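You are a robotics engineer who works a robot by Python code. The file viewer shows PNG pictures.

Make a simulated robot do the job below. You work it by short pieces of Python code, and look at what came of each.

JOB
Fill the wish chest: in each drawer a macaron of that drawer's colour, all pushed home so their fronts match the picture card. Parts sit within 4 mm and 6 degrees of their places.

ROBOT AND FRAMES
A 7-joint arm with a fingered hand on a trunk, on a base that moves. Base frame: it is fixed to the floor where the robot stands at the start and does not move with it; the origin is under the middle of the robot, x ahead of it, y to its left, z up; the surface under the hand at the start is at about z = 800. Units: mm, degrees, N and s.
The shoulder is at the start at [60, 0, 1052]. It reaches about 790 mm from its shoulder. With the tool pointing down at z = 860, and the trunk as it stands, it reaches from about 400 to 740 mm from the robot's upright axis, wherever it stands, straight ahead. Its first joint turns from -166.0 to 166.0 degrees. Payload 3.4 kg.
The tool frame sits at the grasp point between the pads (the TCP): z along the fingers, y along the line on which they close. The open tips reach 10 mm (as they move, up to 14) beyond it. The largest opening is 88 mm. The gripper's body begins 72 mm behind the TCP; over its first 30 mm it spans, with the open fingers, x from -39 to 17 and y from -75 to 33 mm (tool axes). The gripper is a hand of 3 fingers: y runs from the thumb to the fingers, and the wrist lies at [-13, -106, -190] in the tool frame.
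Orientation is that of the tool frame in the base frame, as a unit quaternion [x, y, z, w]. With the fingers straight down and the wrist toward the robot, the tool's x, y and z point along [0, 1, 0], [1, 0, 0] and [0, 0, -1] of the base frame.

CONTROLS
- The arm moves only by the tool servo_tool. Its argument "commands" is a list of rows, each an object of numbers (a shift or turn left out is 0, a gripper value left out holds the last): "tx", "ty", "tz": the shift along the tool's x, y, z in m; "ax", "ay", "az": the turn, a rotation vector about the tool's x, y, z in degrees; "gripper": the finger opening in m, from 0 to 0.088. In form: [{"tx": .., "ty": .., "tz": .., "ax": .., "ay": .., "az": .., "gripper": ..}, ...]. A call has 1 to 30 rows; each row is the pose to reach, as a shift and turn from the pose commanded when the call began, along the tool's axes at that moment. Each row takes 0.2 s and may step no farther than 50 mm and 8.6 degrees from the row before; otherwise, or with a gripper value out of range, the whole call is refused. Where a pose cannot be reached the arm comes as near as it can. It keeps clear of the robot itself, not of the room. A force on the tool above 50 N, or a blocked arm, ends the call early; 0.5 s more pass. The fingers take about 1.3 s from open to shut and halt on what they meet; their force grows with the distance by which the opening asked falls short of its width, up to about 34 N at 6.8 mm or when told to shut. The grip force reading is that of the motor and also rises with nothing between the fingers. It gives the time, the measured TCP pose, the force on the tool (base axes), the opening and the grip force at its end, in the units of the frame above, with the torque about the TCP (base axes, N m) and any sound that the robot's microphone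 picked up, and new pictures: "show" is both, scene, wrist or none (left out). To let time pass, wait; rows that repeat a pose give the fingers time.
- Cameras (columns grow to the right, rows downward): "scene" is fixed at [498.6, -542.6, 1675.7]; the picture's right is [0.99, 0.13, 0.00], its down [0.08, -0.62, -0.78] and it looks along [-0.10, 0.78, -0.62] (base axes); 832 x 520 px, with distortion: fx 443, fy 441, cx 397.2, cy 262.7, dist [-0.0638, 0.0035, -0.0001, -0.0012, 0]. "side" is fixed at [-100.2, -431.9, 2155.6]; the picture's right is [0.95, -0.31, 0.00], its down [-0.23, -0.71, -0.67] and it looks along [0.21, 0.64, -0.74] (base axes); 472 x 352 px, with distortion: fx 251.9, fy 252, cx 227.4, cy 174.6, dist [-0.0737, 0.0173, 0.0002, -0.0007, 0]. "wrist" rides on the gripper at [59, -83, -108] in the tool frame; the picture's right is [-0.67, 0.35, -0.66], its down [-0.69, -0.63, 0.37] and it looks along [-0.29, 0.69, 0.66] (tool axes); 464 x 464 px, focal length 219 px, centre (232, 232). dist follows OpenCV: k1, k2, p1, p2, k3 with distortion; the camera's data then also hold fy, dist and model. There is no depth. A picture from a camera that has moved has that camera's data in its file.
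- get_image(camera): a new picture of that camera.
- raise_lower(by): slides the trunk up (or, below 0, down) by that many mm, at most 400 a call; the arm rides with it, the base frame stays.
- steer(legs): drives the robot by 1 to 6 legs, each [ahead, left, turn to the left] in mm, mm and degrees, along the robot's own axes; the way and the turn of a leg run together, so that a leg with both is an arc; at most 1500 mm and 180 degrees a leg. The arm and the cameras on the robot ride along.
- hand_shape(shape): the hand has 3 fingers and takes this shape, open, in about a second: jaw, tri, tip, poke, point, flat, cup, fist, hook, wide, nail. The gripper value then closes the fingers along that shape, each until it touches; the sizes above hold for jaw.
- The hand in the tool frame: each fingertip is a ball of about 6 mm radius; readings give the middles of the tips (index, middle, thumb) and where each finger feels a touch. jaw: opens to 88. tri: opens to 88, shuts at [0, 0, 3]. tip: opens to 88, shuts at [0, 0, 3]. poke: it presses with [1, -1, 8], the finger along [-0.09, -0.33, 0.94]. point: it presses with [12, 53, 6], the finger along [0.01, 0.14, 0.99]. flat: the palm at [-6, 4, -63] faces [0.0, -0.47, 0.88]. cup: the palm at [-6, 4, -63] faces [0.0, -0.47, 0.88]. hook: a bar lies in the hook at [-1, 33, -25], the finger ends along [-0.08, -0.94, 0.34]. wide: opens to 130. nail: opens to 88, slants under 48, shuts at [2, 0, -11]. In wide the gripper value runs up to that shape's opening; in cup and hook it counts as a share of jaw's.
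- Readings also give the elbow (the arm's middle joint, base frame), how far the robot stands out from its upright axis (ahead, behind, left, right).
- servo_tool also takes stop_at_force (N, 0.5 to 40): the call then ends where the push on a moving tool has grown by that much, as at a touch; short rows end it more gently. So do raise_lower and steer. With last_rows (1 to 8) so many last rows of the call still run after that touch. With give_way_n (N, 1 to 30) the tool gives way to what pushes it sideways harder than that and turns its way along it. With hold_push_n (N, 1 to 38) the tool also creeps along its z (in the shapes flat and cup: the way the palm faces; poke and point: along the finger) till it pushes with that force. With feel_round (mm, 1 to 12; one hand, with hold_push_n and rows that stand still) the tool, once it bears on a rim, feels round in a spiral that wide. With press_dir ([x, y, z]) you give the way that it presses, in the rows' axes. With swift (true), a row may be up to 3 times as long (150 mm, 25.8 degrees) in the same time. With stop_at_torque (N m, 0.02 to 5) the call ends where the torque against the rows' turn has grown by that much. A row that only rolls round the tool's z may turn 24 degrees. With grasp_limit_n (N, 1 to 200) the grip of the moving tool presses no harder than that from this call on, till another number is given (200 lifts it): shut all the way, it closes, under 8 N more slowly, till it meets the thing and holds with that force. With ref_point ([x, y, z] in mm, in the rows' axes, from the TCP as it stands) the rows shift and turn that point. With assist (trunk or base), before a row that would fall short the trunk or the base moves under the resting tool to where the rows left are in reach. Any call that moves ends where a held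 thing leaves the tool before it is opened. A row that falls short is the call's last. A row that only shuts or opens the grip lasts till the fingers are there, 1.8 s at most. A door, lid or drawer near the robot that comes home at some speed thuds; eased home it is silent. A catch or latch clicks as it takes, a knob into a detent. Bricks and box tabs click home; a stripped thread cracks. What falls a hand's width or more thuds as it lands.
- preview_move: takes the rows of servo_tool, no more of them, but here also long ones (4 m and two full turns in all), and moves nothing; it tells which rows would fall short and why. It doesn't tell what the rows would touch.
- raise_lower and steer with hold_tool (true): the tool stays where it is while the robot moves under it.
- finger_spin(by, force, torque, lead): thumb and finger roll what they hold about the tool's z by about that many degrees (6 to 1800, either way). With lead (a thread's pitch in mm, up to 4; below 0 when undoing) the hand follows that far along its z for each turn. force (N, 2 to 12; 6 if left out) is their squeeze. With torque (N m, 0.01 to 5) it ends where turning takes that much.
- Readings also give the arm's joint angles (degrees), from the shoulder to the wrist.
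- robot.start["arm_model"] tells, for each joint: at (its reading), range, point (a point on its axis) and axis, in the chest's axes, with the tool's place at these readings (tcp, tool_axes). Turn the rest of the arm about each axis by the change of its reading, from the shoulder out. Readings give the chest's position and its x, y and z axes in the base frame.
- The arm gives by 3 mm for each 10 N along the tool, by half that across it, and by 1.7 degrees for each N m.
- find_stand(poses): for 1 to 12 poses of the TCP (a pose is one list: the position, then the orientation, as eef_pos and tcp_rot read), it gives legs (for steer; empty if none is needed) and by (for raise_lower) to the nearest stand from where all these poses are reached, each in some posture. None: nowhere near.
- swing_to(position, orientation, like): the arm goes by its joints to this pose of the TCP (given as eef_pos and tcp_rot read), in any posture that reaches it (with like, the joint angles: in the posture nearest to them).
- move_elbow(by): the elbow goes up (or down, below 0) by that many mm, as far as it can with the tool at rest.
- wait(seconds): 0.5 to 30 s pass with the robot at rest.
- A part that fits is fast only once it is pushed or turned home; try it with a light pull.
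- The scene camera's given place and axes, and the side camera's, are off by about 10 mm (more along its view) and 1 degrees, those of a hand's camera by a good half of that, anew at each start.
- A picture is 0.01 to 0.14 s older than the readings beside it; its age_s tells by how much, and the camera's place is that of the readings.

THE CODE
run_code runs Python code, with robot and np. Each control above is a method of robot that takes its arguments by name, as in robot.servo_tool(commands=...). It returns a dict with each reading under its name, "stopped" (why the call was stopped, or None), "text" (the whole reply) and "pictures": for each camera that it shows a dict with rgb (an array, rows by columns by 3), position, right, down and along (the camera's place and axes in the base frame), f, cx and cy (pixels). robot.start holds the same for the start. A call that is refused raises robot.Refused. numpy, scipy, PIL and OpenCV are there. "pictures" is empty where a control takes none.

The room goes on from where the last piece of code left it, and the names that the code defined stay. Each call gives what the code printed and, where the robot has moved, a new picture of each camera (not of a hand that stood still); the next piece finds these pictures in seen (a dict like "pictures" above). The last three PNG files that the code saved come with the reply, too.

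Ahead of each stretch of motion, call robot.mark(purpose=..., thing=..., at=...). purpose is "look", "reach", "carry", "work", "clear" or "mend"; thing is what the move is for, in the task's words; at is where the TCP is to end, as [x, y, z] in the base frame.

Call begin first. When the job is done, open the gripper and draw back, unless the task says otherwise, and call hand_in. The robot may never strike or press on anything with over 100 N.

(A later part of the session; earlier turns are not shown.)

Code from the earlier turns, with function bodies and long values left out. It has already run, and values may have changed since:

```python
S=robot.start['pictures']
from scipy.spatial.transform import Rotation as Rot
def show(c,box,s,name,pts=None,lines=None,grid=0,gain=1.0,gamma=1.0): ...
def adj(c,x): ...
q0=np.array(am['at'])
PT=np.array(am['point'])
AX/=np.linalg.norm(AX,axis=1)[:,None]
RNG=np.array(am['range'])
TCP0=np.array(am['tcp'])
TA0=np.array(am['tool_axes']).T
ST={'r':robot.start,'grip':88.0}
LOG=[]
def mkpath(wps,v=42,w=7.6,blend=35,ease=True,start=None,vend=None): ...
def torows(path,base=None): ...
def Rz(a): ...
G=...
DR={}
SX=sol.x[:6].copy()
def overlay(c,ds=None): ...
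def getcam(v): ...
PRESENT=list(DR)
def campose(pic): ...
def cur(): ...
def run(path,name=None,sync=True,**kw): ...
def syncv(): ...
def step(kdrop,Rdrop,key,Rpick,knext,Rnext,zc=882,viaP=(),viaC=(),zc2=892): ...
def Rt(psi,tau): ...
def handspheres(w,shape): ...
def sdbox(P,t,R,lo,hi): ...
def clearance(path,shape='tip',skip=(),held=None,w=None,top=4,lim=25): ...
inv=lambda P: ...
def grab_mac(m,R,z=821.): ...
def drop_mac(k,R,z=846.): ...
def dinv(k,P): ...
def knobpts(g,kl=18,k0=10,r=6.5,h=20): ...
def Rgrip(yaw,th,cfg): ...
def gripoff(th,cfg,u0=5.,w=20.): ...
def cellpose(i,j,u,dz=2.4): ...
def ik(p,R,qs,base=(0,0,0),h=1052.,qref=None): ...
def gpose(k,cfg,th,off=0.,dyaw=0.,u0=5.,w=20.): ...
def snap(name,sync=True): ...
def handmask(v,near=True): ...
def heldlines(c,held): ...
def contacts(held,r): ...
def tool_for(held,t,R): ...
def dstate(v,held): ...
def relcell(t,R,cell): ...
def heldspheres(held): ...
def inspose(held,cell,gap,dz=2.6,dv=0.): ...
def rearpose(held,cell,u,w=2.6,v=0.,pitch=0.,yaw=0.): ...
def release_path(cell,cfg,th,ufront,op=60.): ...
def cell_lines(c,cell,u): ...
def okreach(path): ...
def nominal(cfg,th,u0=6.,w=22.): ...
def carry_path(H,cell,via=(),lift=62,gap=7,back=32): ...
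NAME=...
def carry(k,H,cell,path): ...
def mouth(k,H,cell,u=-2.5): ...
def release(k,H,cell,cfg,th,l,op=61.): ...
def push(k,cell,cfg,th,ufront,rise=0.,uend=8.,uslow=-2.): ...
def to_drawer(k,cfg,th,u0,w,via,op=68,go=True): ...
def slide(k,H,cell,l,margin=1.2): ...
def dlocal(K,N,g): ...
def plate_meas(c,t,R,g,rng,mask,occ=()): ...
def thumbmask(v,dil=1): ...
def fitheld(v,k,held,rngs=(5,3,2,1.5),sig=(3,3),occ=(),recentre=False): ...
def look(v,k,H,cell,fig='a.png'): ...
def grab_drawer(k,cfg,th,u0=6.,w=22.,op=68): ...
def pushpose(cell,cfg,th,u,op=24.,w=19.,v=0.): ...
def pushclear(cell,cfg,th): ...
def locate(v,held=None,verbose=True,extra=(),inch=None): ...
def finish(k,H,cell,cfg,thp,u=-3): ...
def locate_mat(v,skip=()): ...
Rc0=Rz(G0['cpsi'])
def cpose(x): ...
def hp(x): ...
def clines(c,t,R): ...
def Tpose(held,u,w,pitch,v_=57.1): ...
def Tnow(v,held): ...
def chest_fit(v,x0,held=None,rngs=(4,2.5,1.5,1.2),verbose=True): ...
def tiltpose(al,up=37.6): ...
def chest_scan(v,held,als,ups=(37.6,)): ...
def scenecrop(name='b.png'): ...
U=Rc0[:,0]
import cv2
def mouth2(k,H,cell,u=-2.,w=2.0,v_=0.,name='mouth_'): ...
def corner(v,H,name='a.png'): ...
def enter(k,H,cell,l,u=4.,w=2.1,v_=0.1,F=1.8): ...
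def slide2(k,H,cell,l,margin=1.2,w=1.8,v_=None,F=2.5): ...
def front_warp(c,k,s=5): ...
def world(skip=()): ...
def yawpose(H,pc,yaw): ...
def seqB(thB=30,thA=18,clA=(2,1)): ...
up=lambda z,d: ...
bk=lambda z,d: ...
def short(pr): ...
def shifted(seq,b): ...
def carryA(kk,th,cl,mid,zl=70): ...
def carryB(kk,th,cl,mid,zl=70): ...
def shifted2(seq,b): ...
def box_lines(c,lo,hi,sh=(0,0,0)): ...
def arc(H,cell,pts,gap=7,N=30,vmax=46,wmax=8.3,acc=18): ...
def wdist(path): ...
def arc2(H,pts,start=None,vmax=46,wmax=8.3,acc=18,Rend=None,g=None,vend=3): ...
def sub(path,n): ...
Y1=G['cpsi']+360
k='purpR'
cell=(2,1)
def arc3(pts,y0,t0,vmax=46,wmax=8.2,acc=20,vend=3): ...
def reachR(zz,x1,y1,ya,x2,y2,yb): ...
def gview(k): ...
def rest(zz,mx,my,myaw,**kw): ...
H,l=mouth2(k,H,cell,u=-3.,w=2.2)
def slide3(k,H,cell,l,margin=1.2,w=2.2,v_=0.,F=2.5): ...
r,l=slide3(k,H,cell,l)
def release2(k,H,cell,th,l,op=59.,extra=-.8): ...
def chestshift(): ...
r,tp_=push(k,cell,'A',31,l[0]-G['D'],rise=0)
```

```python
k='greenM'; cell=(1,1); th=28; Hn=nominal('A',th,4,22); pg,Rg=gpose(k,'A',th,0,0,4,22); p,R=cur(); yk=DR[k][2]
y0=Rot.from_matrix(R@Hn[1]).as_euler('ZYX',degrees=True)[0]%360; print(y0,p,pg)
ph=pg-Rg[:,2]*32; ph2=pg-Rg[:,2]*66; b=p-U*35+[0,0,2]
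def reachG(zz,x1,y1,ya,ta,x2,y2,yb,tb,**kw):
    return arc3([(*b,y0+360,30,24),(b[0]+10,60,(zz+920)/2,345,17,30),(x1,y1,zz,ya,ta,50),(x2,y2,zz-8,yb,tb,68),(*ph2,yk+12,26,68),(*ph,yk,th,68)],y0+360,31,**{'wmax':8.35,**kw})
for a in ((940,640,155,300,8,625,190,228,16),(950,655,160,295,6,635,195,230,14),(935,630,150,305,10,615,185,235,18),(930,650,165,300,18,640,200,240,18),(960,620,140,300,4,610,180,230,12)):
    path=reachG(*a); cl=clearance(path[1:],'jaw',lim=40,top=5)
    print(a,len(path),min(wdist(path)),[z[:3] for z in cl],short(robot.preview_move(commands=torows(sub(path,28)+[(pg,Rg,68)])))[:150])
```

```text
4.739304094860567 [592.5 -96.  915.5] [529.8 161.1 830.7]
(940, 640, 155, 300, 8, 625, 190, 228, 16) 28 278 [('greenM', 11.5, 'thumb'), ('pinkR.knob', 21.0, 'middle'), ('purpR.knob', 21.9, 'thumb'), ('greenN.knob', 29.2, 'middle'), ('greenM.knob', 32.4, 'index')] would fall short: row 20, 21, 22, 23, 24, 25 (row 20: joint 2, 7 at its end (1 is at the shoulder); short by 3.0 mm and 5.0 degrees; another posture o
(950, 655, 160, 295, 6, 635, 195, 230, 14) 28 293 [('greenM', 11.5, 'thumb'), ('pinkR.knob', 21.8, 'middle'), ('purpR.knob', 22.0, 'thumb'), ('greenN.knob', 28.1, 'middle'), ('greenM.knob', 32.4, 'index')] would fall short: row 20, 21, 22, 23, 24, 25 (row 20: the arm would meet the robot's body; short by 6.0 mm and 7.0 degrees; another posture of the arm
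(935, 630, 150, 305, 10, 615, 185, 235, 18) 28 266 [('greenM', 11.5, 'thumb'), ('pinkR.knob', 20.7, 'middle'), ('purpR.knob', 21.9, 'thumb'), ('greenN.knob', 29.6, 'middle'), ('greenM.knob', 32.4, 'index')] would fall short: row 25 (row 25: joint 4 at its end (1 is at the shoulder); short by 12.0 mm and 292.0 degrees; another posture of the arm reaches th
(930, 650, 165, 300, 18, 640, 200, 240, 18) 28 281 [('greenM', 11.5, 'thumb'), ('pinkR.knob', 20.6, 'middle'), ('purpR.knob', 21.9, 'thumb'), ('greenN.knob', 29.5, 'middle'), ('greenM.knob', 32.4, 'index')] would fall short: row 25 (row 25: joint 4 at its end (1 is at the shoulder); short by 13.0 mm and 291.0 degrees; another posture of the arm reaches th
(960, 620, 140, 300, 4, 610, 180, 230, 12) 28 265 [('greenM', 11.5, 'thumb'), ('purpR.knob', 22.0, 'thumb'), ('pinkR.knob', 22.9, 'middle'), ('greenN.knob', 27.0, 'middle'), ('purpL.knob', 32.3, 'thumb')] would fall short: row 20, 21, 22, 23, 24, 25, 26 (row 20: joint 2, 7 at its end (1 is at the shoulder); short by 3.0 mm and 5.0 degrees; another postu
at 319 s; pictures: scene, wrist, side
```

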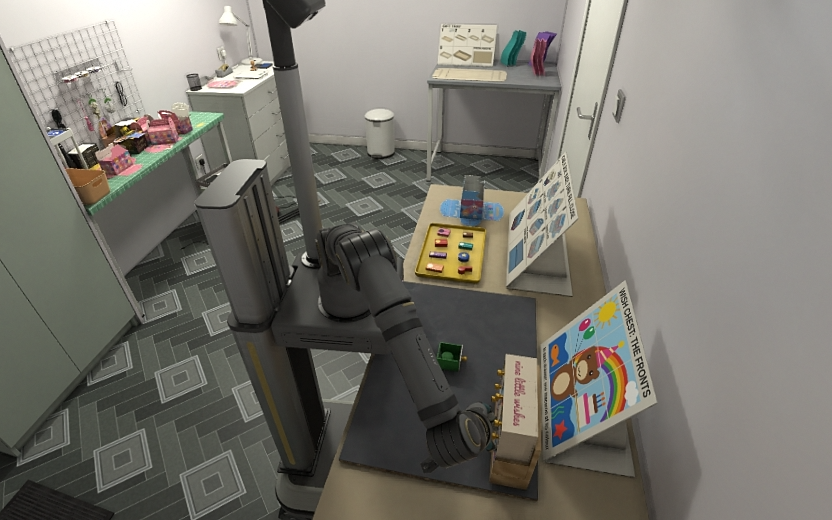

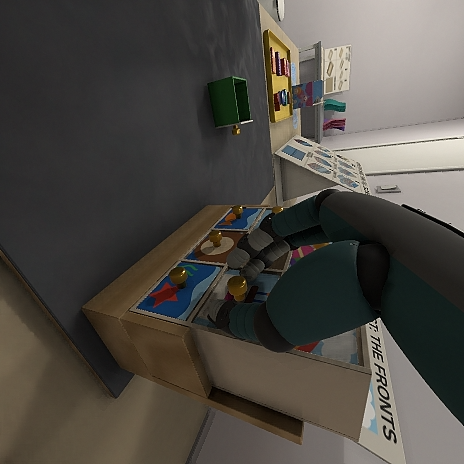

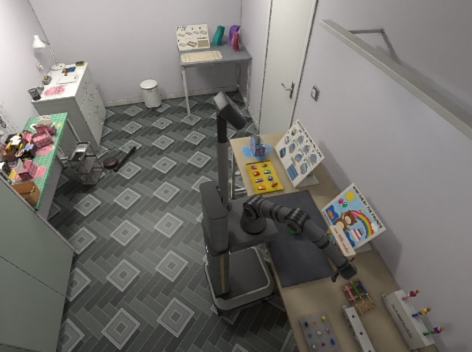

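```python
for a in ((938,660,175,315,14,690,222,255,16),(925,665,175,320,18,690,222,262,18),(910,660,170,320,18,690,222,262,18),(960,670,180,310,8,700,230,250,10)):
    zz,x1,y1,ya,ta,x2,y2,yb,tb=a
    path=arc3([(*b,y0+360,30,24),(b[0]+10,60,(zz+920)/2,350,20,30),(x1,y1,zz,ya,ta,50),(x2,y2,zz,yb,tb,68),(620,200,915,205,22,68),(*ph2,yk+4,27,68),(*ph,yk,th,68)],y0+360,31)
    print('stay',a,len(path),min(wdist(path)),short(robot.preview_move(commands=torows(sub(path,28)+[(pg,Rg,68)])))[:150])
def shiftpath(path,db): return [(z[0]-db,z[1],z[2]) for z in path]
pose0=ST['pose']
for db in (np.array([-110,-20,0.]),np.array([-125,-60,0.]),np.array([-130,0,0.])):
    for a in ((935,560,90,300,10,575,150,230,18),(950,580,110,295,6,590,160,230,14),(920,550,80,305,20,570,150,235,24),(900,540,70,305,28,560,140,240,28)):
        zz,x1,y1,ya,ta,x2,y2,yb,tb=a
        ST['pose']=(b+db,R)
        path=arc3([(x1,y1,zz,ya,ta,50),(x2,y2,zz-8,yb,tb,68),(*ph2,yk+12,26,68),(*ph,yk,th,68)],y0+360,31); ST['pose']=pose0
        cl=clearance(path,'jaw',lim=40,top=3); sp=[(b,R,24)]+shiftpath(sub(path,27)+[(pg,Rg,68)],db)
        print(db,a,len(path),min(wdist(sp)),[z[:2] for z in cl],short(robot.preview_move(commands=torows(sp)))[:110])
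```

```text
stay (938, 660, 175, 315, 14, 690, 222, 255, 16) 29 313 would fall short: row 19, 20, 21, 22, 23, 24, 25 (row 19: joint 7 at its end (1 is at the shoulder); short by 11.0 mm and 7.0 degrees; another posture
stay (925, 665, 175, 320, 18, 690, 222, 262, 18) 29 311 would fall short: row 25 (row 25: joint 4 at its end (1 is at the shoulder); short by 20.0 mm and 279.0 degrees; another posture of the arm reaches th
stay (910, 660, 170, 320, 18, 690, 222, 262, 18) 29 308 would fall short: row 25 (row 25: joint 4 at its end (1 is at the shoulder); short by 20.0 mm and 279.0 degrees; another posture of the arm reaches th
stay (960, 670, 180, 310, 8, 700, 230, 250, 10) 29 332 would fall short: row 19, 20, 21, 22, 23, 24, 25 (row 19: joint 7 at its end (1 is at the shoulder); short by 15.0 mm and 7.0 degrees; another posture
[-110.  -20.    0.] (935, 560, 90, 300, 10, 575, 150, 230, 18) 27 323 [('greenM', 11.5), ('greenM.knob', 32.4), ('mat', 39.3)] would fall short: row 20, 21, 22, 23, 24, 25 (row 20: joint 7 at its end (1 is at the shoulder); short by 3.0 
[-110.  -20.    0.] (950, 580, 110, 295, 6, 590, 160, 230, 14) 27 341 [('greenM', 11.5), ('greenM.knob', 32.4), ('chest', 39.3)] would fall short: row 20, 21, 22, 23, 24, 25 (row 20: joint 7 at its end (1 is at the shoulder); short by 4.0 
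[-110.  -20.    0.] (920, 550, 80, 305, 20, 570, 150, 235, 24) 27 305 [('greenM', 11.5), ('greenM.knob', 32.4), ('mat', 39.3)] every row is in reach
[-110.  -20.    0.] (900, 540, 70, 305, 28, 560, 140, 240, 28) 26 286 [('greenM', 11.5), ('greenM.knob', 32.4), ('mat', 39.3)] every row is in reach
[-125.  -60.    0.] (935, 560, 90, 300, 10, 575, 150, 230, 18) 27 331 [('greenM', 11.5), ('greenM.knob', 32.4), ('mat', 39.3)] would fall short: row 19, 20, 21, 22, 23, 24, 25 (row 19: joint 7 at its end (1 is at the shoulder); short by 
[-125.  -60.    0.] (950, 580, 110, 295, 6, 590, 160, 230, 14) 27 351 [('greenM', 11.5), ('greenM.knob', 32.4), ('chest', 37.6)] would fall short: row 19, 20, 21, 22, 23, 24, 25 (row 19: joint 7 at its end (1 is at the shoulder); short by 
[-125.  -60.    0.] (920, 550, 80, 305, 20, 570, 150, 235, 24) 27 312 [('greenM', 11.5), ('greenM.knob', 32.4), ('mat', 39.3)] every row is in reach
[-125.  -60.    0.] (900, 540, 70, 305, 28, 560, 140, 240, 28) 26 290 [('greenM', 11.5), ('greenM.knob', 32.4), ('mat', 39.3)] every row is in reach
[-130.    0.    0.] (935, 560, 90, 300, 10, 575, 150, 230, 18) 27 346 [('greenM', 11.5), ('greenM.knob', 32.4), ('mat', 39.3)] would fall short: row 20, 21, 22, 23, 24, 25 (row 20: joint 7 at its end (1 is at the shoulder); short by 3.0 
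[-130.    0.    0.] (950, 580, 110, 295, 6, 590, 160, 230, 14) 27 364 [('greenM', 11.5), ('greenM.knob', 32.4), ('mat', 39.3)] would fall short: row 20, 21, 22, 23, 24, 25 (row 20: joint 7 at its end (1 is at the shoulder); short by 3.0 
[-130.    0.    0.] (920, 550, 80, 305, 20, 570, 150, 235, 24) 27 329 [('greenM', 11.5), ('greenM.knob', 32.4), ('mat', 39.3)] would fall short: row 25 (row 25: joint 5, 6 at its end (1 is at the shoulder); short by 4.0 mm and 76.0 degre
[-130.    0.    0.] (900, 540, 70, 305, 28, 560, 140, 240, 28) 26 311 [('greenM', 11.5), ('greenM.knob', 32.4), ('mat', 39.3)] would fall short: row 24 (row 24: joint 5, 6 at its end (1 is at the shoulder); short by 2.0 mm and 75.0 degre
at 319 s; pictures: scene, wrist, side
```

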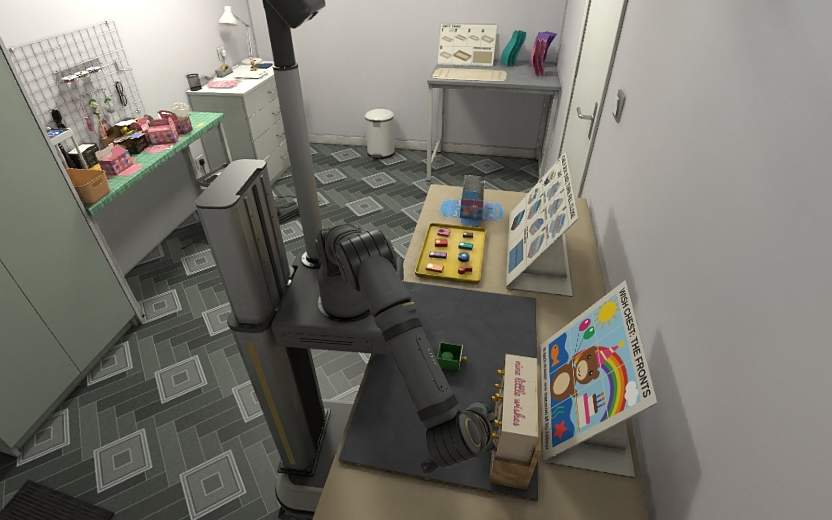

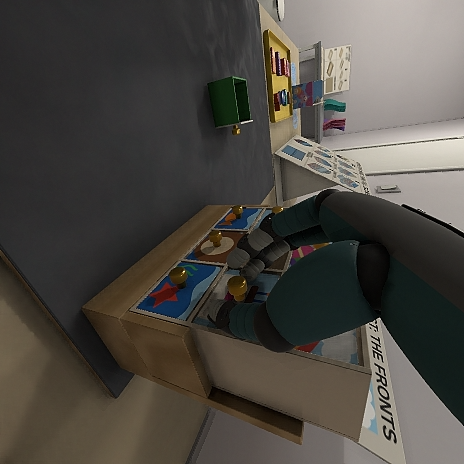

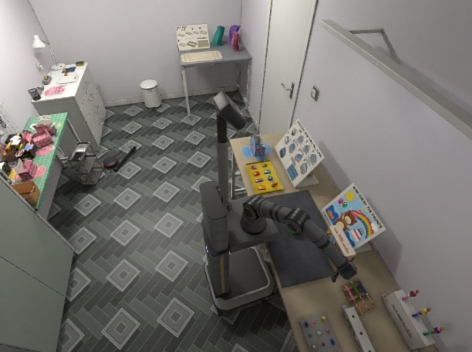

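```python
BASE=(196,225,0.28); HT=1094.
def jac(q,base=BASE):
    R=Rot.from_euler('z',base[2],degrees=True).as_matrix(); t=np.array([base[0],base[1],HT]); pts=[]; axs=[]
    for i in range(7):
        pts.append(R@PT[i]+t); axs.append(R@AX[i]); Ri=Rot.from_rotvec(AX[i]*np.radians(q[i]-q0[i])).as_matrix(); t=t+R@(PT[i]-Ri@PT[i]); R=R@Ri
    P=R@TCP0+t; J=np.array([np.r_[np.cross(a,P-c_)/300,a] for a,c_ in zip(axs,pts)]).T
    return P,R@TA0,J
def sim(q,path,base=BASE,kmid=0.,W=np.ones(7),sub_=4):
    q=np.array(q,float); out=[]; P0,R0,_=jac(q,base); mid=RNG.mean(1); half=(RNG[:,1]-RNG[:,0])/2
    for p_,R_,g in path:
        rv=Rot.from_matrix(R0.T@R_).as_rotvec()
        for u in np.arange(1,sub_+1)/sub_:
            pt=P0*(1-u)+p_*u; Rt_=R0@Rot.from_rotvec(rv*u).as_matrix()
            for it in range(3):
                P,Rm_,J=jac(q,base); e=np.r_[(pt-P)/300,Rot.from_matrix(Rt_@Rm_.T).as_rotvec()]
                Jw=J/W; Ji=(Jw.T@np.linalg.inv(Jw@Jw.T+1e-4*np.eye(6)))/W[:,None]; dq=np.degrees(Ji@e)
                if it==0: dq+=(np.eye(7)-Ji@J)@(-kmid*(q-mid)/half**2*100**2/100)
                q=np.clip(q+dq,RNG[:,0],RNG[:,1])
        out.append(np.r_[q,np.linalg.norm(jac(q,base)[0]-p_)]); P0,R0=p_,R_
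    return np.array(out)
ix={e['name']:i for i,e in enumerate(LOG)}
def LP(n): c=getcam(ix[n]); return c['tp'],c['tR']
def LQ(n): return LOG[ix[n]]['r']['joint angles']
HA=nominal('A',18,4,22); cases=[]
p_,R_=LP('held_purpR'); cases.append(('held_purpR','mid_purpR',arc2(HA,[(p_[0],p_[1]+2,p_[2]+42,164),(672,222,922,205),(690,222,938,270)],start=(p_,R_))))
cases.append(('mid_purpR','pre_purpR',arc2(HA,[(635,170,935,335),(532,72,928,352),(515,-73,923,Y1),(*LP('pre_purpR')[0],Y1)],start=LP('mid_purpR'),vmax=40,wmax=7)))
p_,R_=LP('held_pinkR'); cases.append(('held_pinkR','mid_pinkR',arc2(HA,[(p_[0],p_[1]+2,p_[2]+42,150),(692,295,928,195),(695,250,940,270)],start=(p_,R_))))
cases.append(('mid_pinkR','pre_pinkR',arc2(HA,[(635,175,935,335),(540,80,928,352),(529,30,922,Y1),(*LP('pre_pinkR')[0],Y1)],start=LP('mid_pinkR'),vmax=38,wmax=7)))
ST['pose']=LP('home_pinkR'); b_=ST['pose'][0]-U*33; pq=LP('g_purpR')[0]
cases.append(('home_pinkR','g_purpR',arc3([(*b_,363.7,33,24),(b_[0]+4,88,930,348,17,30),(652,170,942,303,6,50),(676,205,934,230,8,68),(pq[0]+10,pq[1]-3,pq[2]+32,171,17,68),(*pq,161.1,18,68)],363.7,34))); ST['pose']=pose0
np.set_printoptions(linewidth=200)
for a,b2,pa in cases:
    print(a,'->',b2,'real',np.round(LQ(b2)))
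    for km in (0,1,3,8): print('    k',km,sim(LQ(a),pa,kmid=km)[-1].round(0))
```

```text
held_purpR -> mid_purpR real [ -2.  16.   6. 124. -84.  21.  76.]
    k 0 [  0.  16.   8. 124. -81.  21.  74.   0.]
    k 1 [ -9.  15.  -2. 124. -78.  19.  73.   0.]
    k 3 [-21.  16. -14. 124. -74.  16.  71.   0.]
    k 8 [-34.  17. -29. 124. -67.  13.  66.   0.]
mid_purpR -> pre_purpR real [  66.   44.    7.   83. -150.  -79.   17.]
    k 0 [  80.   46.   28.   83. -164.  -75.   26.    0.]
    k 1 [  79.   46.   26.   83. -163.  -76.   26.    0.]
    k 3 [  66.   43.    7.   83. -150.  -79.   18.    0.]
    k 8 [  47.   45.  -20.   83. -134.  -86.    9.    0.]
held_pinkR -> mid_pinkR real [-66.  30. -60. 121.   2.   8.  10.]
    k 0 [-65.  29. -58. 122.  -0.   9.  12.   0.]
    k 1 [-60.  26. -53. 122. -21.   9.  30.   0.]
    k 3 [-53.  23. -45. 122. -42.  11.  49.   0.]
    k 8 [-44.  20. -34. 122. -56.  14.  60.   0.]
mid_pinkR -> pre_pinkR real [ 113.   84.   88.  110.  -45.   70. -102.]
    k 0 [ 112.   80.   86.  110.  -43.   69. -103.    0.]
    k 1 [ 112.   73.   82.  110.  -35.   64. -109.    0.]
    k 3 [ 109.   63.   75.  110.  -23.   60. -118.    0.]
    k 8 [ 104.   50.   65.  110.   -7.   57. -130.    0.]
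home_pinkR -> g_purpR real [ -5.  53.   5.  78. -29.  84. 125.]
    k 0 [-11.  53.  -3.  78. -23.  82. 121.   0.]
    k 1 [-36.  61. -42.  78.   8.  80. 102.   0.]
    k 3 [-37.  62. -44.  78.  10.  80. 101.   0.]
    k 8 [-30.  58. -33.  78.  -0.  80. 107.   0.]
at 319 s; pictures: none, as the robot has not moved
```

```python
import time
qn=np.array(ST['r']['joint angles'],float)
def margin(Q): return np.minimum(Q[:,:7]-RNG[:,0],RNG[:,1]-Q[:,:7]).min(0)
def wd(path,base): return min(np.linalg.norm(p_+R_@np.array([-13,-106,-190.])-[base[0]+60,base[1],HT]) for p_,R_,g in path)
def mkreach(a,db,th):
    zz,x1,y1,ya,ta,x2,y2,yb,tb=a; pg,Rg=gpose(k,'A',th,0,0,4,22); ph=pg-Rg[:,2]*32; ph2=pg-Rg[:,2]*66
    if db is None: pts=[(*b,y0+360,30,24),(b[0]+5,55,(zz+920)/2,346,(ta+30)/2,30)]
    else: ST['pose']=(b+db,R); pts=[]
    path=arc3(pts+[(x1,y1,zz,ya,ta,50),(x2,y2,zz-8,yb,tb,68),(*ph2,yk+12,th-1,68),(*ph,yk,th,68)],y0+360,31); ST['pose']=pose0
    return path+[(pg,Rg,68)]
qb=sim(qn,[(b,R,24)])[-1,:7]; rng_=np.random.default_rng(1); t0=time.time(); RES=[]
while time.time()-t0<100:
    db=None if rng_.random()<.4 else np.array([rng_.uniform(-140,-70),rng_.uniform(-110,0),0]).round()
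    base=BASE if db is None else (BASE[0]+db[0],BASE[1]+db[1],BASE[2]); th_=rng_.choice([24,28,33])
    if db is None: a=(rng_.uniform(895,990),rng_.uniform(590,670),rng_.uniform(135,175),rng_.uniform(290,320),rng_.uniform(0,35),rng_.uniform(590,680),rng_.uniform(170,220),rng_.uniform(220,255),rng_.uniform(5,35))
    else: a=(rng_.uniform(895,990),rng_.uniform(510,580),rng_.uniform(40,120),rng_.uniform(290,320),rng_.uniform(0,35),rng_.uniform(540,610),rng_.uniform(120,180),rng_.uniform(220,255),rng_.uniform(5,35))
    a=tuple(np.round(a)); path=mkreach(a,db,th_)
    if wd(path,base)<255: continue
    Q=sim(qn if db is None else qb,path,base,sub_=2); mg=margin(Q); mg[3]+=10
    RES.append((mg.min() if Q[:,7].max()<1 else -1,db,th_,a,Q[-1,:7],np.abs(Q[:,5]).min(),np.abs(np.diff(Q[:,:7],axis=0)).max()))
print(len(RES))
for sel in (lambda z:z[1] is None,lambda z:z[1] is not None):
    Z=sorted([z for z in RES if sel(z)],key=lambda z:-z[0]); print(len(Z),sum(z[0]>8 for z in Z))
    for z in Z[:8]: print(round(z[0]),z[1],z[2],[int(u) for u in z[3]],z[4].round(0),'minq6',round(z[5]),'step',round(z[6]))
```

```text
345
100 40
17 None 28 [927, 614, 158, 305, 13, 667, 193, 249, 17] [-65.  83. -70. 113.  43.  70.  58.] minq6 1 step 50
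17 None 28 [932, 630, 142, 315, 12, 652, 181, 232, 17] [-60.  73. -64. 113.  31.  64.  66.] minq6 0 step 50
17 None 28 [905, 660, 159, 320, 21, 645, 188, 248, 19] [-68.  95. -77. 113.  53.  77.  51.] minq6 4 step 27
17 None 28 [901, 645, 161, 295, 13, 655, 176, 248, 25] [-67.  91. -75. 113.  50.  75.  53.] minq6 4 step 33
17 None 33 [897, 650, 170, 320, 18, 625, 196, 236, 14] [-65.  94. -76. 109.  50.  80.  50.] minq6 9 step 28
17 None 24 [927, 636, 175, 299, 16, 646, 204, 227, 23] [-71.  94. -77. 116.  56.  75.  52.] minq6 4 step 49
17 None 33 [917, 657, 151, 319, 22, 652, 196, 231, 17] [-64.  93. -75. 109.  48.  79.  51.] minq6 4 step 28
17 None 24 [906, 657, 155, 305, 16, 628, 216, 252, 27] [-71.  96. -78. 116.  57.  76.  51.] minq6 7 step 38
245 130
19 [-139.  -58.    0.] 24 [951, 572, 80, 292, 33, 607, 149, 222, 30] [-50.  98. -84.  71.  53.  93.  68.] minq6 4 step 39
19 [-138.  -66.    0.] 24 [983, 572, 52, 300, 32, 604, 178, 244, 26] [-43.  77. -56.  71.  24.  82.  83.] minq6 1 step 52
19 [-125.  -42.    0.] 28 [919, 532, 82, 298, 26, 556, 170, 245, 9] [-48.  95. -79.  73.  48.  91.  66.] minq6 2 step 30
19 [-134.  -25.    0.] 24 [896, 552, 84, 312, 30, 573, 152, 241, 15] [-48.  94. -80.  75.  49.  87.  66.] minq6 0 step 30
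19 [-105.  -53.    0.] 28 [965, 573, 47, 313, 31, 555, 138, 236, 23] [-54.  98. -83.  80.  53.  93.  63.] minq6 0 step 47
19 [-98. -14.   0.] 28 [903, 546, 92, 295, 24, 586, 148, 248, 5] [-51.  90. -75.  84.  43.  83.  63.] minq6 2 step 26
19 [-127.  -37.    0.] 28 [941, 567, 119, 292, 26, 544, 152, 233, 19] [-46.  89. -73.  72.  40.  88.  69.] minq6 1 step 33
19 [-112.  -11.    0.] 28 [949, 569, 93, 304, 25, 591, 172, 236, 21] [-41.  76. -58.  79.  23.  77.  75.] minq6 2 step 39
at 319 s; pictures: none, as the robot has not moved
```

```python
Z=sorted([z for z in RES if z[1] is None and z[0]>8],key=lambda z:z[6])
for z in Z[:16]:
    path=mkreach(z[3],None,z[2]); print(round(z[0]),z[2],[int(u) for u in z[3]],z[4].round(0),'minq6',round(z[5]),'step',round(z[6]),len(path),'|',short(robot.preview_move(commands=torows(sub(path,30))))[:100])
Z2=sorted([z for z in RES if z[1] is not None and z[0]>8],key=lambda z:z[6])
for z in Z2[:12]:
    path=mkreach(z[3],z[1],z[2]); print(round(z[0]),z[1],z[2],[int(u) for u in z[3]],z[4].round(0),'minq6',round(z[5]),'step',round(z[6]),len(path),'|',short(robot.preview_move(commands=torows([(b,R,24)]+shiftpath(sub(path,29),z[1]))))[:100])
```

```text
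16 28 [936, 645, 141, 302, 1, 597, 181, 235, 19] [ 16.  44.  23. 113. -48.  73. 128.] minq6 3 step 13 30 | would fall short: row 26 (row 26: joint 4 at its end (1 is at the shoulder); short by 11.0 mm and 29
16 24 [941, 620, 160, 305, 1, 665, 173, 249, 29] [ 16.  41.  23. 116. -50.  70. 132.] minq6 5 step 14 30 | would fall short: row 26 (row 26: joint 4 at its end (1 is at the shoulder); short by 15.0 mm and 29
10 24 [896, 612, 145, 310, 22, 651, 185, 241, 9] [-20.  40. -16. 116. 154. -58. -66.] minq6 12 step 21 30 | would fall short: row 26 (row 26: joint 4 at its end (1 is at the shoulder); short by 12.0 mm and 29
17 28 [905, 660, 159, 320, 21, 645, 188, 248, 19] [-68.  95. -77. 113.  53.  77.  51.] minq6 4 step 27 30 | would fall short: row 26 (row 26: joint 4 at its end (1 is at the shoulder); short by 10.0 mm and 28
12 33 [928, 665, 158, 317, 32, 671, 195, 240, 21] [-10.  44.  -7. 108. 152. -68. -70.] minq6 15 step 27 30 | would fall short: row 26 (row 26: joint 4 at its end (1 is at the shoulder); short by 14.0 mm and 28
17 33 [917, 657, 151, 319, 22, 652, 196, 231, 17] [-64.  93. -75. 109.  48.  79.  51.] minq6 4 step 28 30 | would fall short: row 26 (row 26: joint 4 at its end (1 is at the shoulder); short by 13.0 mm and 28
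17 33 [897, 650, 170, 320, 18, 625, 196, 236, 14] [-65.  94. -76. 109.  50.  80.  50.] minq6 9 step 28 30 | would fall short: row 26 (row 26: joint 4 at its end (1 is at the shoulder); short by 9.0 mm and 283
15 28 [905, 649, 165, 294, 27, 675, 217, 240, 9] [ -6.  41.  -1. 113. 146. -65. -62.] minq6 17 step 30 30 | would fall short: row 26 (row 26: joint 4 at its end (1 is at the shoulder); short by 13.0 mm and 28
17 33 [906, 639, 160, 307, 15, 632, 189, 234, 15] [-65.  94. -76. 109.  50.  80.  50.] minq6 5 step 30 30 | would fall short: row 26 (row 26: joint 4 at its end (1 is at the shoulder); short by 10.0 mm and 28
17 24 [917, 668, 148, 294, 32, 604, 207, 243, 27] [ -5.  39.   1. 116. 143. -62. -58.] minq6 18 step 30 29 | would fall short: row 25 (row 25: joint 4 at its end (1 is at the shoulder); short by 9.0 mm and 295
17 33 [902, 637, 160, 295, 14, 622, 205, 235, 17] [-65.  95. -77. 109.  51.  81.  49.] minq6 7 step 31 30 | would fall short: row 26 (row 26: joint 4 at its end (1 is at the shoulder); short by 10.0 mm and 28
16 33 [931, 646, 137, 318, 30, 602, 202, 232, 11] [ -1.  44.   3. 108. 145. -71. -65.] minq6 12 step 31 30 | would fall short: row 26 (row 26: joint 4 at its end (1 is at the shoulder); short by 11.0 mm and 28
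16 24 [901, 612, 169, 293, 7, 623, 187, 248, 7] [-70.  92. -76. 116.  53.  73.  53.] minq6 2 step 31 30 | would fall short: row 26 (row 26: joint 4 at its end (1 is at the shoulder); short by 9.0 mm and 297
12 33 [906, 626, 139, 306, 22, 642, 174, 242, 28] [-10.  44.  -7. 108. 152. -68. -70.] minq6 15 step 32 29 | would fall short: row 25 (row 25: joint 4 at its end (1 is at the shoulder); short by 12.0 mm and 28
15 33 [909, 662, 175, 305, 33, 677, 204, 225, 25] [  1.  44.   6. 108. 144. -72. -64.] minq6 21 step 32 29 | would fall short: row 25 (row 25: joint 4 at its end (1 is at the shoulder); short by 17.0 mm and 27
17 28 [926, 635, 174, 310, 14, 658, 180, 224, 6] [-55.  64. -57. 113.  20.  60.  75.] minq6 1 step 32 30 | would fall short: row 26 (row 26: joint 4 at its end (1 is at the shoulder); short by 16.0 mm and 29
18 [-125.  -99.    0.] 28 [926, 563, 100, 312, 15, 576, 164, 241, 12] [ -4.  65.  18.  68. -39.  93. 119.] minq6 0 step 9 29 | every row is in reach
18 [-111.  -82.    0.] 24 [947, 574, 101, 317, 18, 573, 144, 226, 30] [  8.  62.  31.  80. -51.  90. 129.] minq6 2 step 11 29 | every row is in reach
18 [-113.  -16.    0.] 28 [942, 558, 70, 291, 20, 561, 166, 220, 8] [  9.  60.  22.  79. -47.  87. 117.] minq6 1 step 11 28 | every row is in reach
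17 [-105. -106.    0.] 28 [934, 535, 93, 320, 11, 605, 161, 226, 25] [  3.  64.  29.  75. -46.  94. 126.] minq6 3 step 11 29 | every row is in reach
17 [-103.  -48.    0.] 33 [925, 563, 69, 313, 2, 607, 132, 237, 33] [ -0.  61.  14.  75. -38.  90. 113.] minq6 4 step 12 29 | every row is in reach
18 [-119.  -72.    0.] 24 [959, 525, 81, 300, 22, 581, 161, 235, 12] [  5.  61.  26.  78. -47.  89. 125.] minq6 3 step 12 28 | every row is in reach
17 [-118.  -15.    0.] 24 [934, 520, 41, 309, 8, 607, 132, 231, 35] [ 10.  58.  23.  82. -49.  84. 120.] minq6 5 step 13 29 | every row is in reach
17 [-99. -18.   0.] 33 [930, 541, 69, 293, 7, 560, 139, 231, 22] [ 13.  63.  28.  78. -51.  93. 116.] minq6 2 step 14 28 | every row is in reach
16 [-73. -14.   0.] 24 [956, 510, 92, 299, 9, 582, 131, 246, 28] [ 15.  52.  26.  96. -51.  80. 127.] minq6 6 step 14 28 | every row is in reach
17 [-111.   -5.    0.] 33 [923, 552, 41, 292, 7, 560, 148, 240, 10] [ -1.  61.   4.  73. -34.  86. 105.] minq6 0 step 16 29 | would fall short: row 26, 27, 28, 29 (row 26: joint 5, 6 at its end (1 is at the shoulder); short by
11 [-139.  -92.    0.] 33 [925, 547, 69, 316, 7, 579, 167, 253, 31] [ -9.  71.   9.  54. -32.  98. 108.] minq6 0 step 16 29 | would fall short: row 26, 27, 28, 29, 30 (row 26: joint 5, 6 at its end (1 is at the shoulder); shor
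18 [-140.  -17.    0.] 28 [916, 576, 47, 301, 16, 558, 141, 250, 11] [ -7.  63.  -3.  68. -28.  84. 104.] minq6 1 step 17 28 | would fall short: row 20, 21, 22, 23, 24, 25, 26, 27, 28, 29 (row 20: joint 7 at its end (1 is at th
at 319 s; pictures: scene, wrist, side
```

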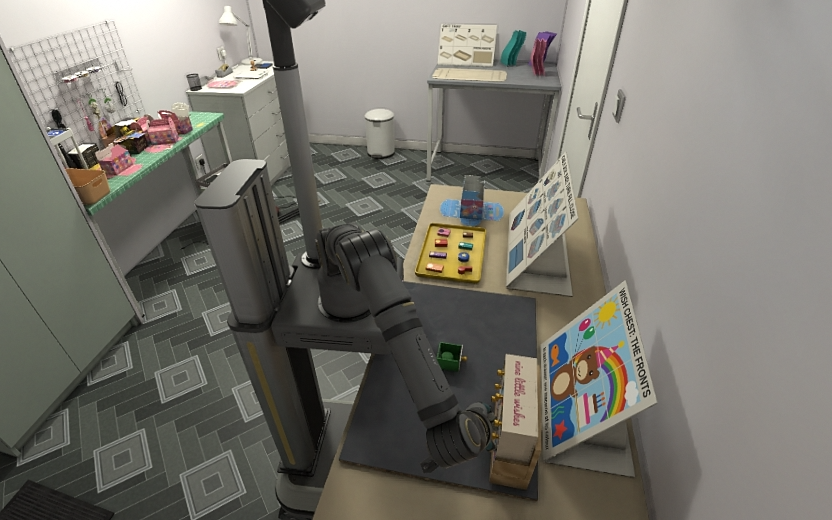

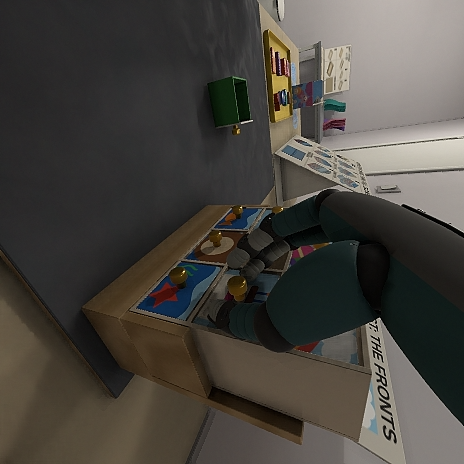

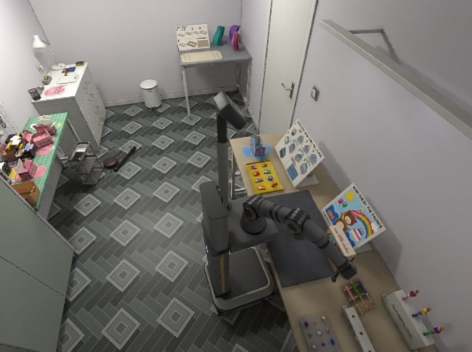

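```python
def torows(path,base=None):
    p0,R0=base if base is not None else cur(); rows=[]; last=np.zeros(3)
    for p_,R_,g in path:
        t=R0.T@(p_-p0)/1000; a=np.degrees(Rot.from_matrix(R0.T@R_).as_rotvec()); n=np.linalg.norm(a)
        if n>90:
            a2=a*(n-360)/n
            if np.linalg.norm(a2-last)<np.linalg.norm(a-last): a=a2
        last=a
        rows.append(dict(tx=float(t[0]),ty=float(t[1]),tz=float(t[2]),ax=float(a[0]),ay=float(a[1]),az=float(a[2]),gripper=float(np.clip(g,0,88)/1000)))
    return rows
for z in Z[:14]:
    path=mkreach(z[3],None,z[2]); print(round(z[0]),z[2],[int(u) for u in z[3]],z[4].round(0),'minq6',round(z[5]),'step',round(z[6]),len(path),'|',short(robot.preview_move(commands=torows(sub(path,30))))[:100])
```

```text
16 28 [936, 645, 141, 302, 1, 597, 181, 235, 19] [ 16.  44.  23. 113. -48.  73. 128.] minq6 3 step 13 30 | every row is in reach
16 24 [941, 620, 160, 305, 1, 665, 173, 249, 29] [ 16.  41.  23. 116. -50.  70. 132.] minq6 5 step 14 30 | every row is in reach
10 24 [896, 612, 145, 310, 22, 651, 185, 241, 9] [-20.  40. -16. 116. 154. -58. -66.] minq6 12 step 21 30 | every row is in reach
17 28 [905, 660, 159, 320, 21, 645, 188, 248, 19] [-68.  95. -77. 113.  53.  77.  51.] minq6 4 step 27 30 | every row is in reach
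12 33 [928, 665, 158, 317, 32, 671, 195, 240, 21] [-10.  44.  -7. 108. 152. -68. -70.] minq6 15 step 27 30 | every row is in reach
17 33 [917, 657, 151, 319, 22, 652, 196, 231, 17] [-64.  93. -75. 109.  48.  79.  51.] minq6 4 step 28 30 | every row is in reach
17 33 [897, 650, 170, 320, 18, 625, 196, 236, 14] [-65.  94. -76. 109.  50.  80.  50.] minq6 9 step 28 30 | every row is in reach
15 28 [905, 649, 165, 294, 27, 675, 217, 240, 9] [ -6.  41.  -1. 113. 146. -65. -62.] minq6 17 step 30 30 | every row is in reach
17 33 [906, 639, 160, 307, 15, 632, 189, 234, 15] [-65.  94. -76. 109.  50.  80.  50.] minq6 5 step 30 30 | every row is in reach
17 24 [917, 668, 148, 294, 32, 604, 207, 243, 27] [ -5.  39.   1. 116. 143. -62. -58.] minq6 18 step 30 29 | every row is in reach
17 33 [902, 637, 160, 295, 14, 622, 205, 235, 17] [-65.  95. -77. 109.  51.  81.  49.] minq6 7 step 31 30 | every row is in reach
16 33 [931, 646, 137, 318, 30, 602, 202, 232, 11] [ -1.  44.   3. 108. 145. -71. -65.] minq6 12 step 31 30 | every row is in reach
16 24 [901, 612, 169, 293, 7, 623, 187, 248, 7] [-70.  92. -76. 116.  53.  73.  53.] minq6 2 step 31 30 | every row is in reach
12 33 [906, 626, 139, 306, 22, 642, 174, 242, 28] [-10.  44.  -7. 108. 152. -68. -70.] minq6 15 step 32 29 | every row is in reach
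at 319 s; pictures: scene, wrist, side
```

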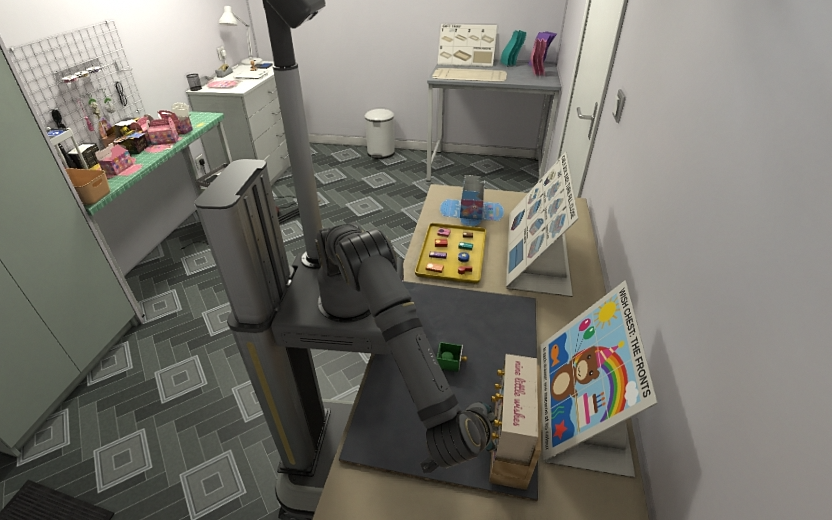

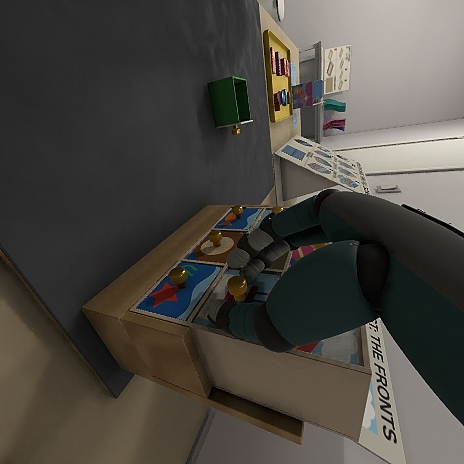

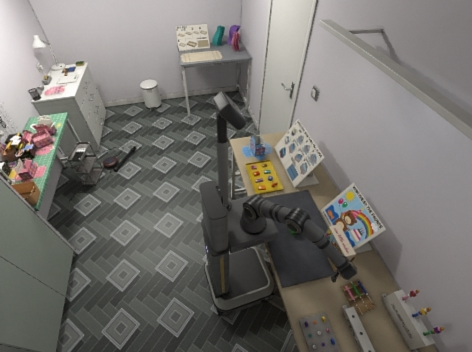

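```python
def mkcarry(Hh,start,a,cell=(1,1)):
    zz,x1,y1,ya,x2,y2,yb,x3,y3,yc=a; p_=start[0]; pe,_=rearpose(Hh,cell,-40,2.4); pg9,_=rearpose(Hh,cell,-9,3.5)
    return arc2(Hh,[(p_[0]+3,p_[1]+1,p_[2]+38,yk+3),(x1,y1,zz-15,ya),(x2,y2,zz,yb),(x3,y3,zz,yc),(535,70,(zz+922)/2,352),(pe[0],pe[1]+8,pe[2]+2,Y1),(*pg9,Y1)],start=start)
cands=[(28,(936,645,141,302,1,597,181,235,19)),(28,(938,640,150,303,2,630,180,242,24)),(28,(917,657,151,319,22,652,196,231,17)),(28,(927,614,158,305,13,667,193,249,17)),(28,(930,640,155,308,8,630,185,240,22))]
for th_,a in cands:
    o=[]
    for t in range(8):
        a2=np.array(a,float)+rng_.normal(0,1,9)*[4,4,4,2,1.5,4,4,2,1.5]; Q=sim(qn+rng_.normal(0,.7,7),mkreach(a2,None,th_),sub_=2,kmid=rng_.choice([0,1]))
        mg=margin(Q); mg[3]+=10; o.append((int(mg.min()),int(Q[-1,2]),int(Q[-1,5])))
    print(a,o)
Hn=nominal('A',28,4,22); st=gpose(k,'A',28,0,0,4,22)
for qs in ([16,44,23,113,-48,73,128],[-65,83,-70,113,43,70,58],[-25,45,-25,113,-10,60,100]):
    for a in ((935,610,190,215,680,205,270,640,165,335),(960,600,185,215,665,190,270,625,150,335),(915,610,190,215,680,205,270,640,165,335),(990,590,180,215,650,180,270,615,140,335)):
        path=mkcarry(Hn,st,a); Q=sim(qs,path,sub_=2); print(qs[2],a[:1],len(path),int(wd(path,BASE)),margin(Q).round(0),Q[-1].round(0),'step',np.abs(np.diff(Q[:,:7],axis=0)).max().round(0))
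```

```text
(936, 645, 141, 302, 1, 597, 181, 235, 19) [(16, 15, 70), (16, -45, 57), (0, -92, -99), (15, -67, 66), (16, -46, 57), (0, -92, -99), (16, 19, 72), (16, -60, 61)]
(938, 640, 150, 303, 2, 630, 180, 242, 24) [(16, -9, 62), (17, 9, 68), (16, 34, 79), (16, 3, 66), (16, 8, 68), (16, -2, 64), (17, -62, 62), (16, -56, 60)]
(917, 657, 151, 319, 22, 652, 196, 231, 17) [(17, -73, 73), (16, -75, 75), (17, -70, 70), (17, -69, 69), (17, -69, 68), (16, -76, 76), (16, -75, 75), (17, -72, 71)]
(927, 614, 158, 305, 13, 667, 193, 249, 17) [(16, -70, 70), (16, -65, 65), (16, -67, 66), (16, -71, 70), (16, -68, 67), (16, -70, 69), (17, -64, 64), (17, -66, 65)]
(930, 640, 155, 308, 8, 630, 185, 240, 22) [(16, -66, 65), (16, -68, 67), (17, -73, 73), (16, -70, 69), (16, -64, 64), (17, -66, 65), (16, -67, 66), (16, -67, 66)]
23 (935,) 29 282 [47. 76. 71. 11.  0. 37. 46.] [  97.   42.   45.  103. -164.  -61.   21.    0.] step 26.0
23 (960,) 29 272 [44. 76. 62.  9.  0. 37. 46.] [  97.   42.   45.  103. -164.  -61.   21.    0.] step 41.0
23 (915,) 29 282 [50. 76. 75. 11.  0. 38. 46.] [  97.   42.   45.  103. -164.  -61.   21.    0.] step 21.0
23 (990,) 29 268 [133.  77. 105.   8.  41.  30.  46.] [  28.   39.  -39.  103. -118.  -85.   -9.    0.] step 44.0
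-70 (935,) 29 282 [ 85.  36.  66.  11.  39.  35. 115.] [  37.   36.  -28.  103. -123.  -80.   -6.    0.] step 28.0
-70 (960,) 29 272 [ 82.  36.  62.   9.  43.  31. 115.] [  29.   39.  -37.  103. -118.  -84.   -9.    0.] step 37.0
-70 (915,) 29 282 [ 86.  36.  69.  11.  41.  33. 115.] [  34.   37.  -32.  103. -121.  -82.   -7.    0.] step 22.0
-70 (990,) 29 268 [  0.  36.   0.   0.  10.  44. 115.] [ -93.  -37. -147.  103. -154.  -63.   14.    0.] step 68.0
-25 (935,) 29 282 [47. 76. 71. 11.  0. 52. 38.] [  97.   42.   45.  103. -164.  -61.   21.    0.] step 47.0
-25 (960,) 29 272 [44. 76. 62.  9.  0. 50. 17.] [  97.   42.   45.  103. -164.  -61.   21.    0.] step 70.0
-25 (915,) 29 282 [50. 76. 75. 11.  0. 52. 39.] [  97.   42.   45.  103. -164.  -61.   21.    0.] step 43.0
-25 (990,) 29 268 [94.  0. 53.  8. 78. 45. 54.] [ -63.  -84.  -94.  103.  -41.   70. -118.    0.] step 25.0
at 319 s; pictures: none, as the robot has not moved
```

```python
th=28; pg,Rg=gpose(k,'A',th,0,0,4,22)
path=mkreach((930,640,155,308,8,630,185,240,22),None,th)[:-1]
cl=clearance(path[1:],'jaw',lim=40,top=6); print(len(path),cl,[((z[0]-p)@Rc0).round(1).tolist() for z in path[:3]])
if len(path)<=30 and okreach(path) and min(z[1] for z in cl)>8:
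    robot.mark(purpose='reach',thing=NAME[k],at=[float(z) for z in pg])
    r=run(path,name='g_'+k); print(r['fingertips'],r['elbow']); v=len(LOG)-1; locate_mat(v); c=getcam(v)
    show(c,(0,0,464,464),2.4,'a.png',gamma=.6,lines=overlay(c,PRESENT))
```

```text
29 [('greenM', 11.5, 'thumb', 27), ('purpR.knob', 22.0, 'thumb', 0), ('pinkR.knob', 23.1, 'middle', 2), ('greenN.knob', 32.0, 'middle', 2), ('greenM.knob', 32.4, 'index', 27), ('purpL.knob', 33.7, 'thumb', 0)] [[-15.1, -1.0, 0.7], [-36.2, 13.5, 3.5], [-39.7, 57.8, 5.9]]
t 326.0 pos [547.5, 161.5, 860.6] F [-0.7, -1.2, 0.2] w 68.1 ff 0.0 q [-60.9, 75.8, -70.5, 109.5, 34.1, 70.5, 61.3]   {}
  settled-aim [2.3 1.8 0.7] [0.23, -0.05, -0.26]
[[4.6, 39.1, 4.3], [-8.0, 39.1, 3.6], [-0.5, -41.4, 2.4]] [406.7, 433.0, 1151.1]
  mat locate 23 [-0.43, 0.05, 0.8, -0.0, -0.01, -0.01]
at 326 s; pictures: scene, wrist, side, a.png
```

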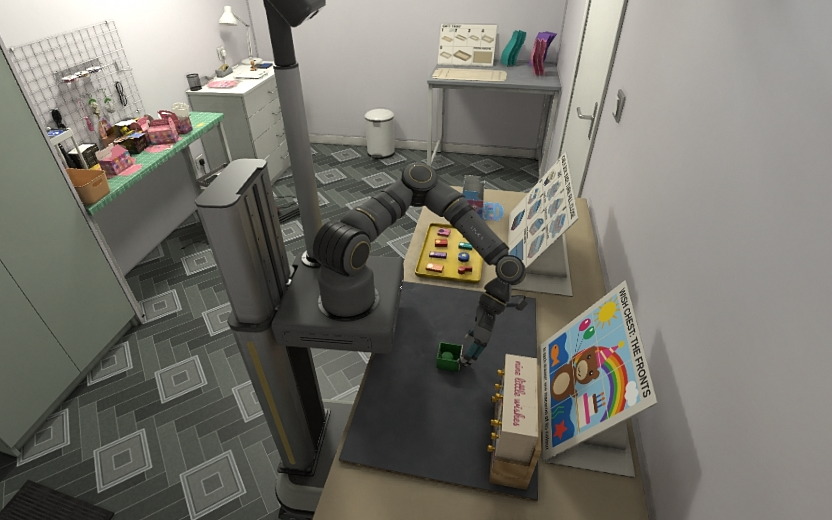

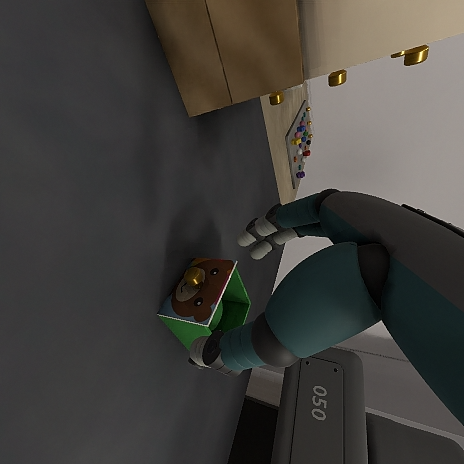

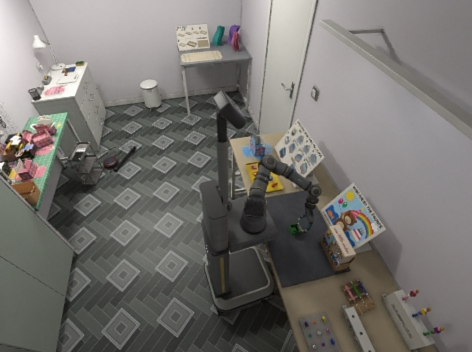

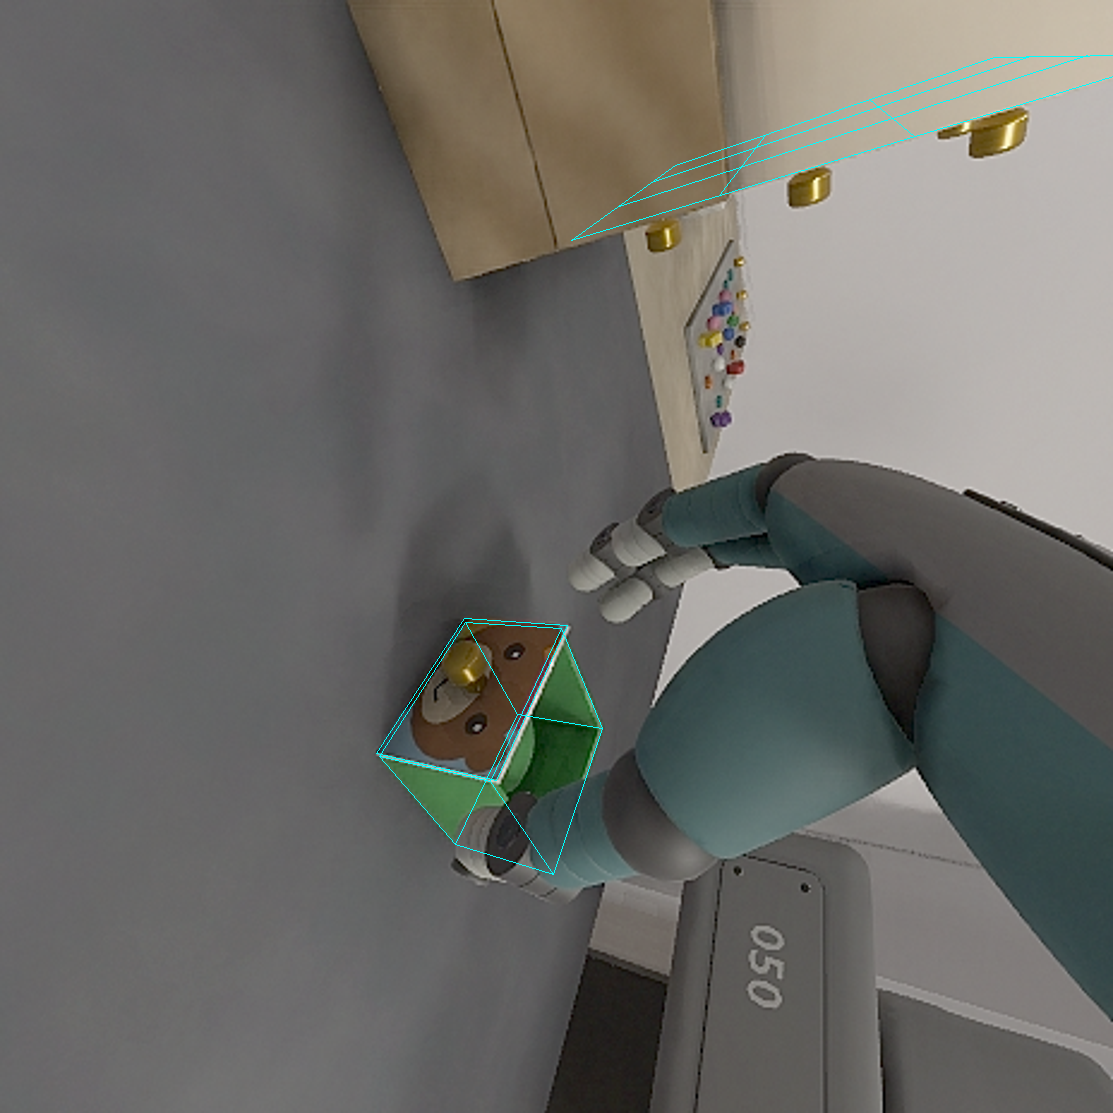

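```python
H,ok=grab_drawer(k,'A',th,u0=4,w=22); print(ok)
if H is not None: corner(len(LOG)-1,H)
```

```text
greenM [536.7 160.3 173.5] -> [536.7 160.4 173.7] n 21 med 0.1
[('greenM', 7.2, 'middle', 0), ('mat', 11.0, 'index', 2)]
t 328.5 pos [530.1, 161.1, 832.5] F [-1.1, 0.0, -0.3] w 47.7 ff 6.6 q [-62.1, 77.6, -66.5, 112.5, 36.6, 66.0, 62.6]   {'touch': [[5.6, 25.8, 2.5], [-9.5, 26.4, 4.1], [0.2, -26.1, 2.5]]}
  settled-aim [-0.4 -0.3  0.9] [-0.23, -0.02, -0.06]
  locate: n chest 6 all 6 med 0.4 dp [1.02, -0.11, 2.05, -0.01, -0.02, 0.0] scores [0, 2, 2, 1]
  held: change [-0.75, -0.4, -0.43, -0.61, 0.45, -0.3] sd [0.19, 0.13, 0.1, 0.24, 0.19, 0.16] sd rear v 0.16 n 38 med 0.13
  tips [[4.4, 30.3, 17.4], [18.2, 30.8, 24.3], [8.9, -30.4, 20.2]]
True
at 328 s; pictures: scene, wrist, side, b.png, a.png
```

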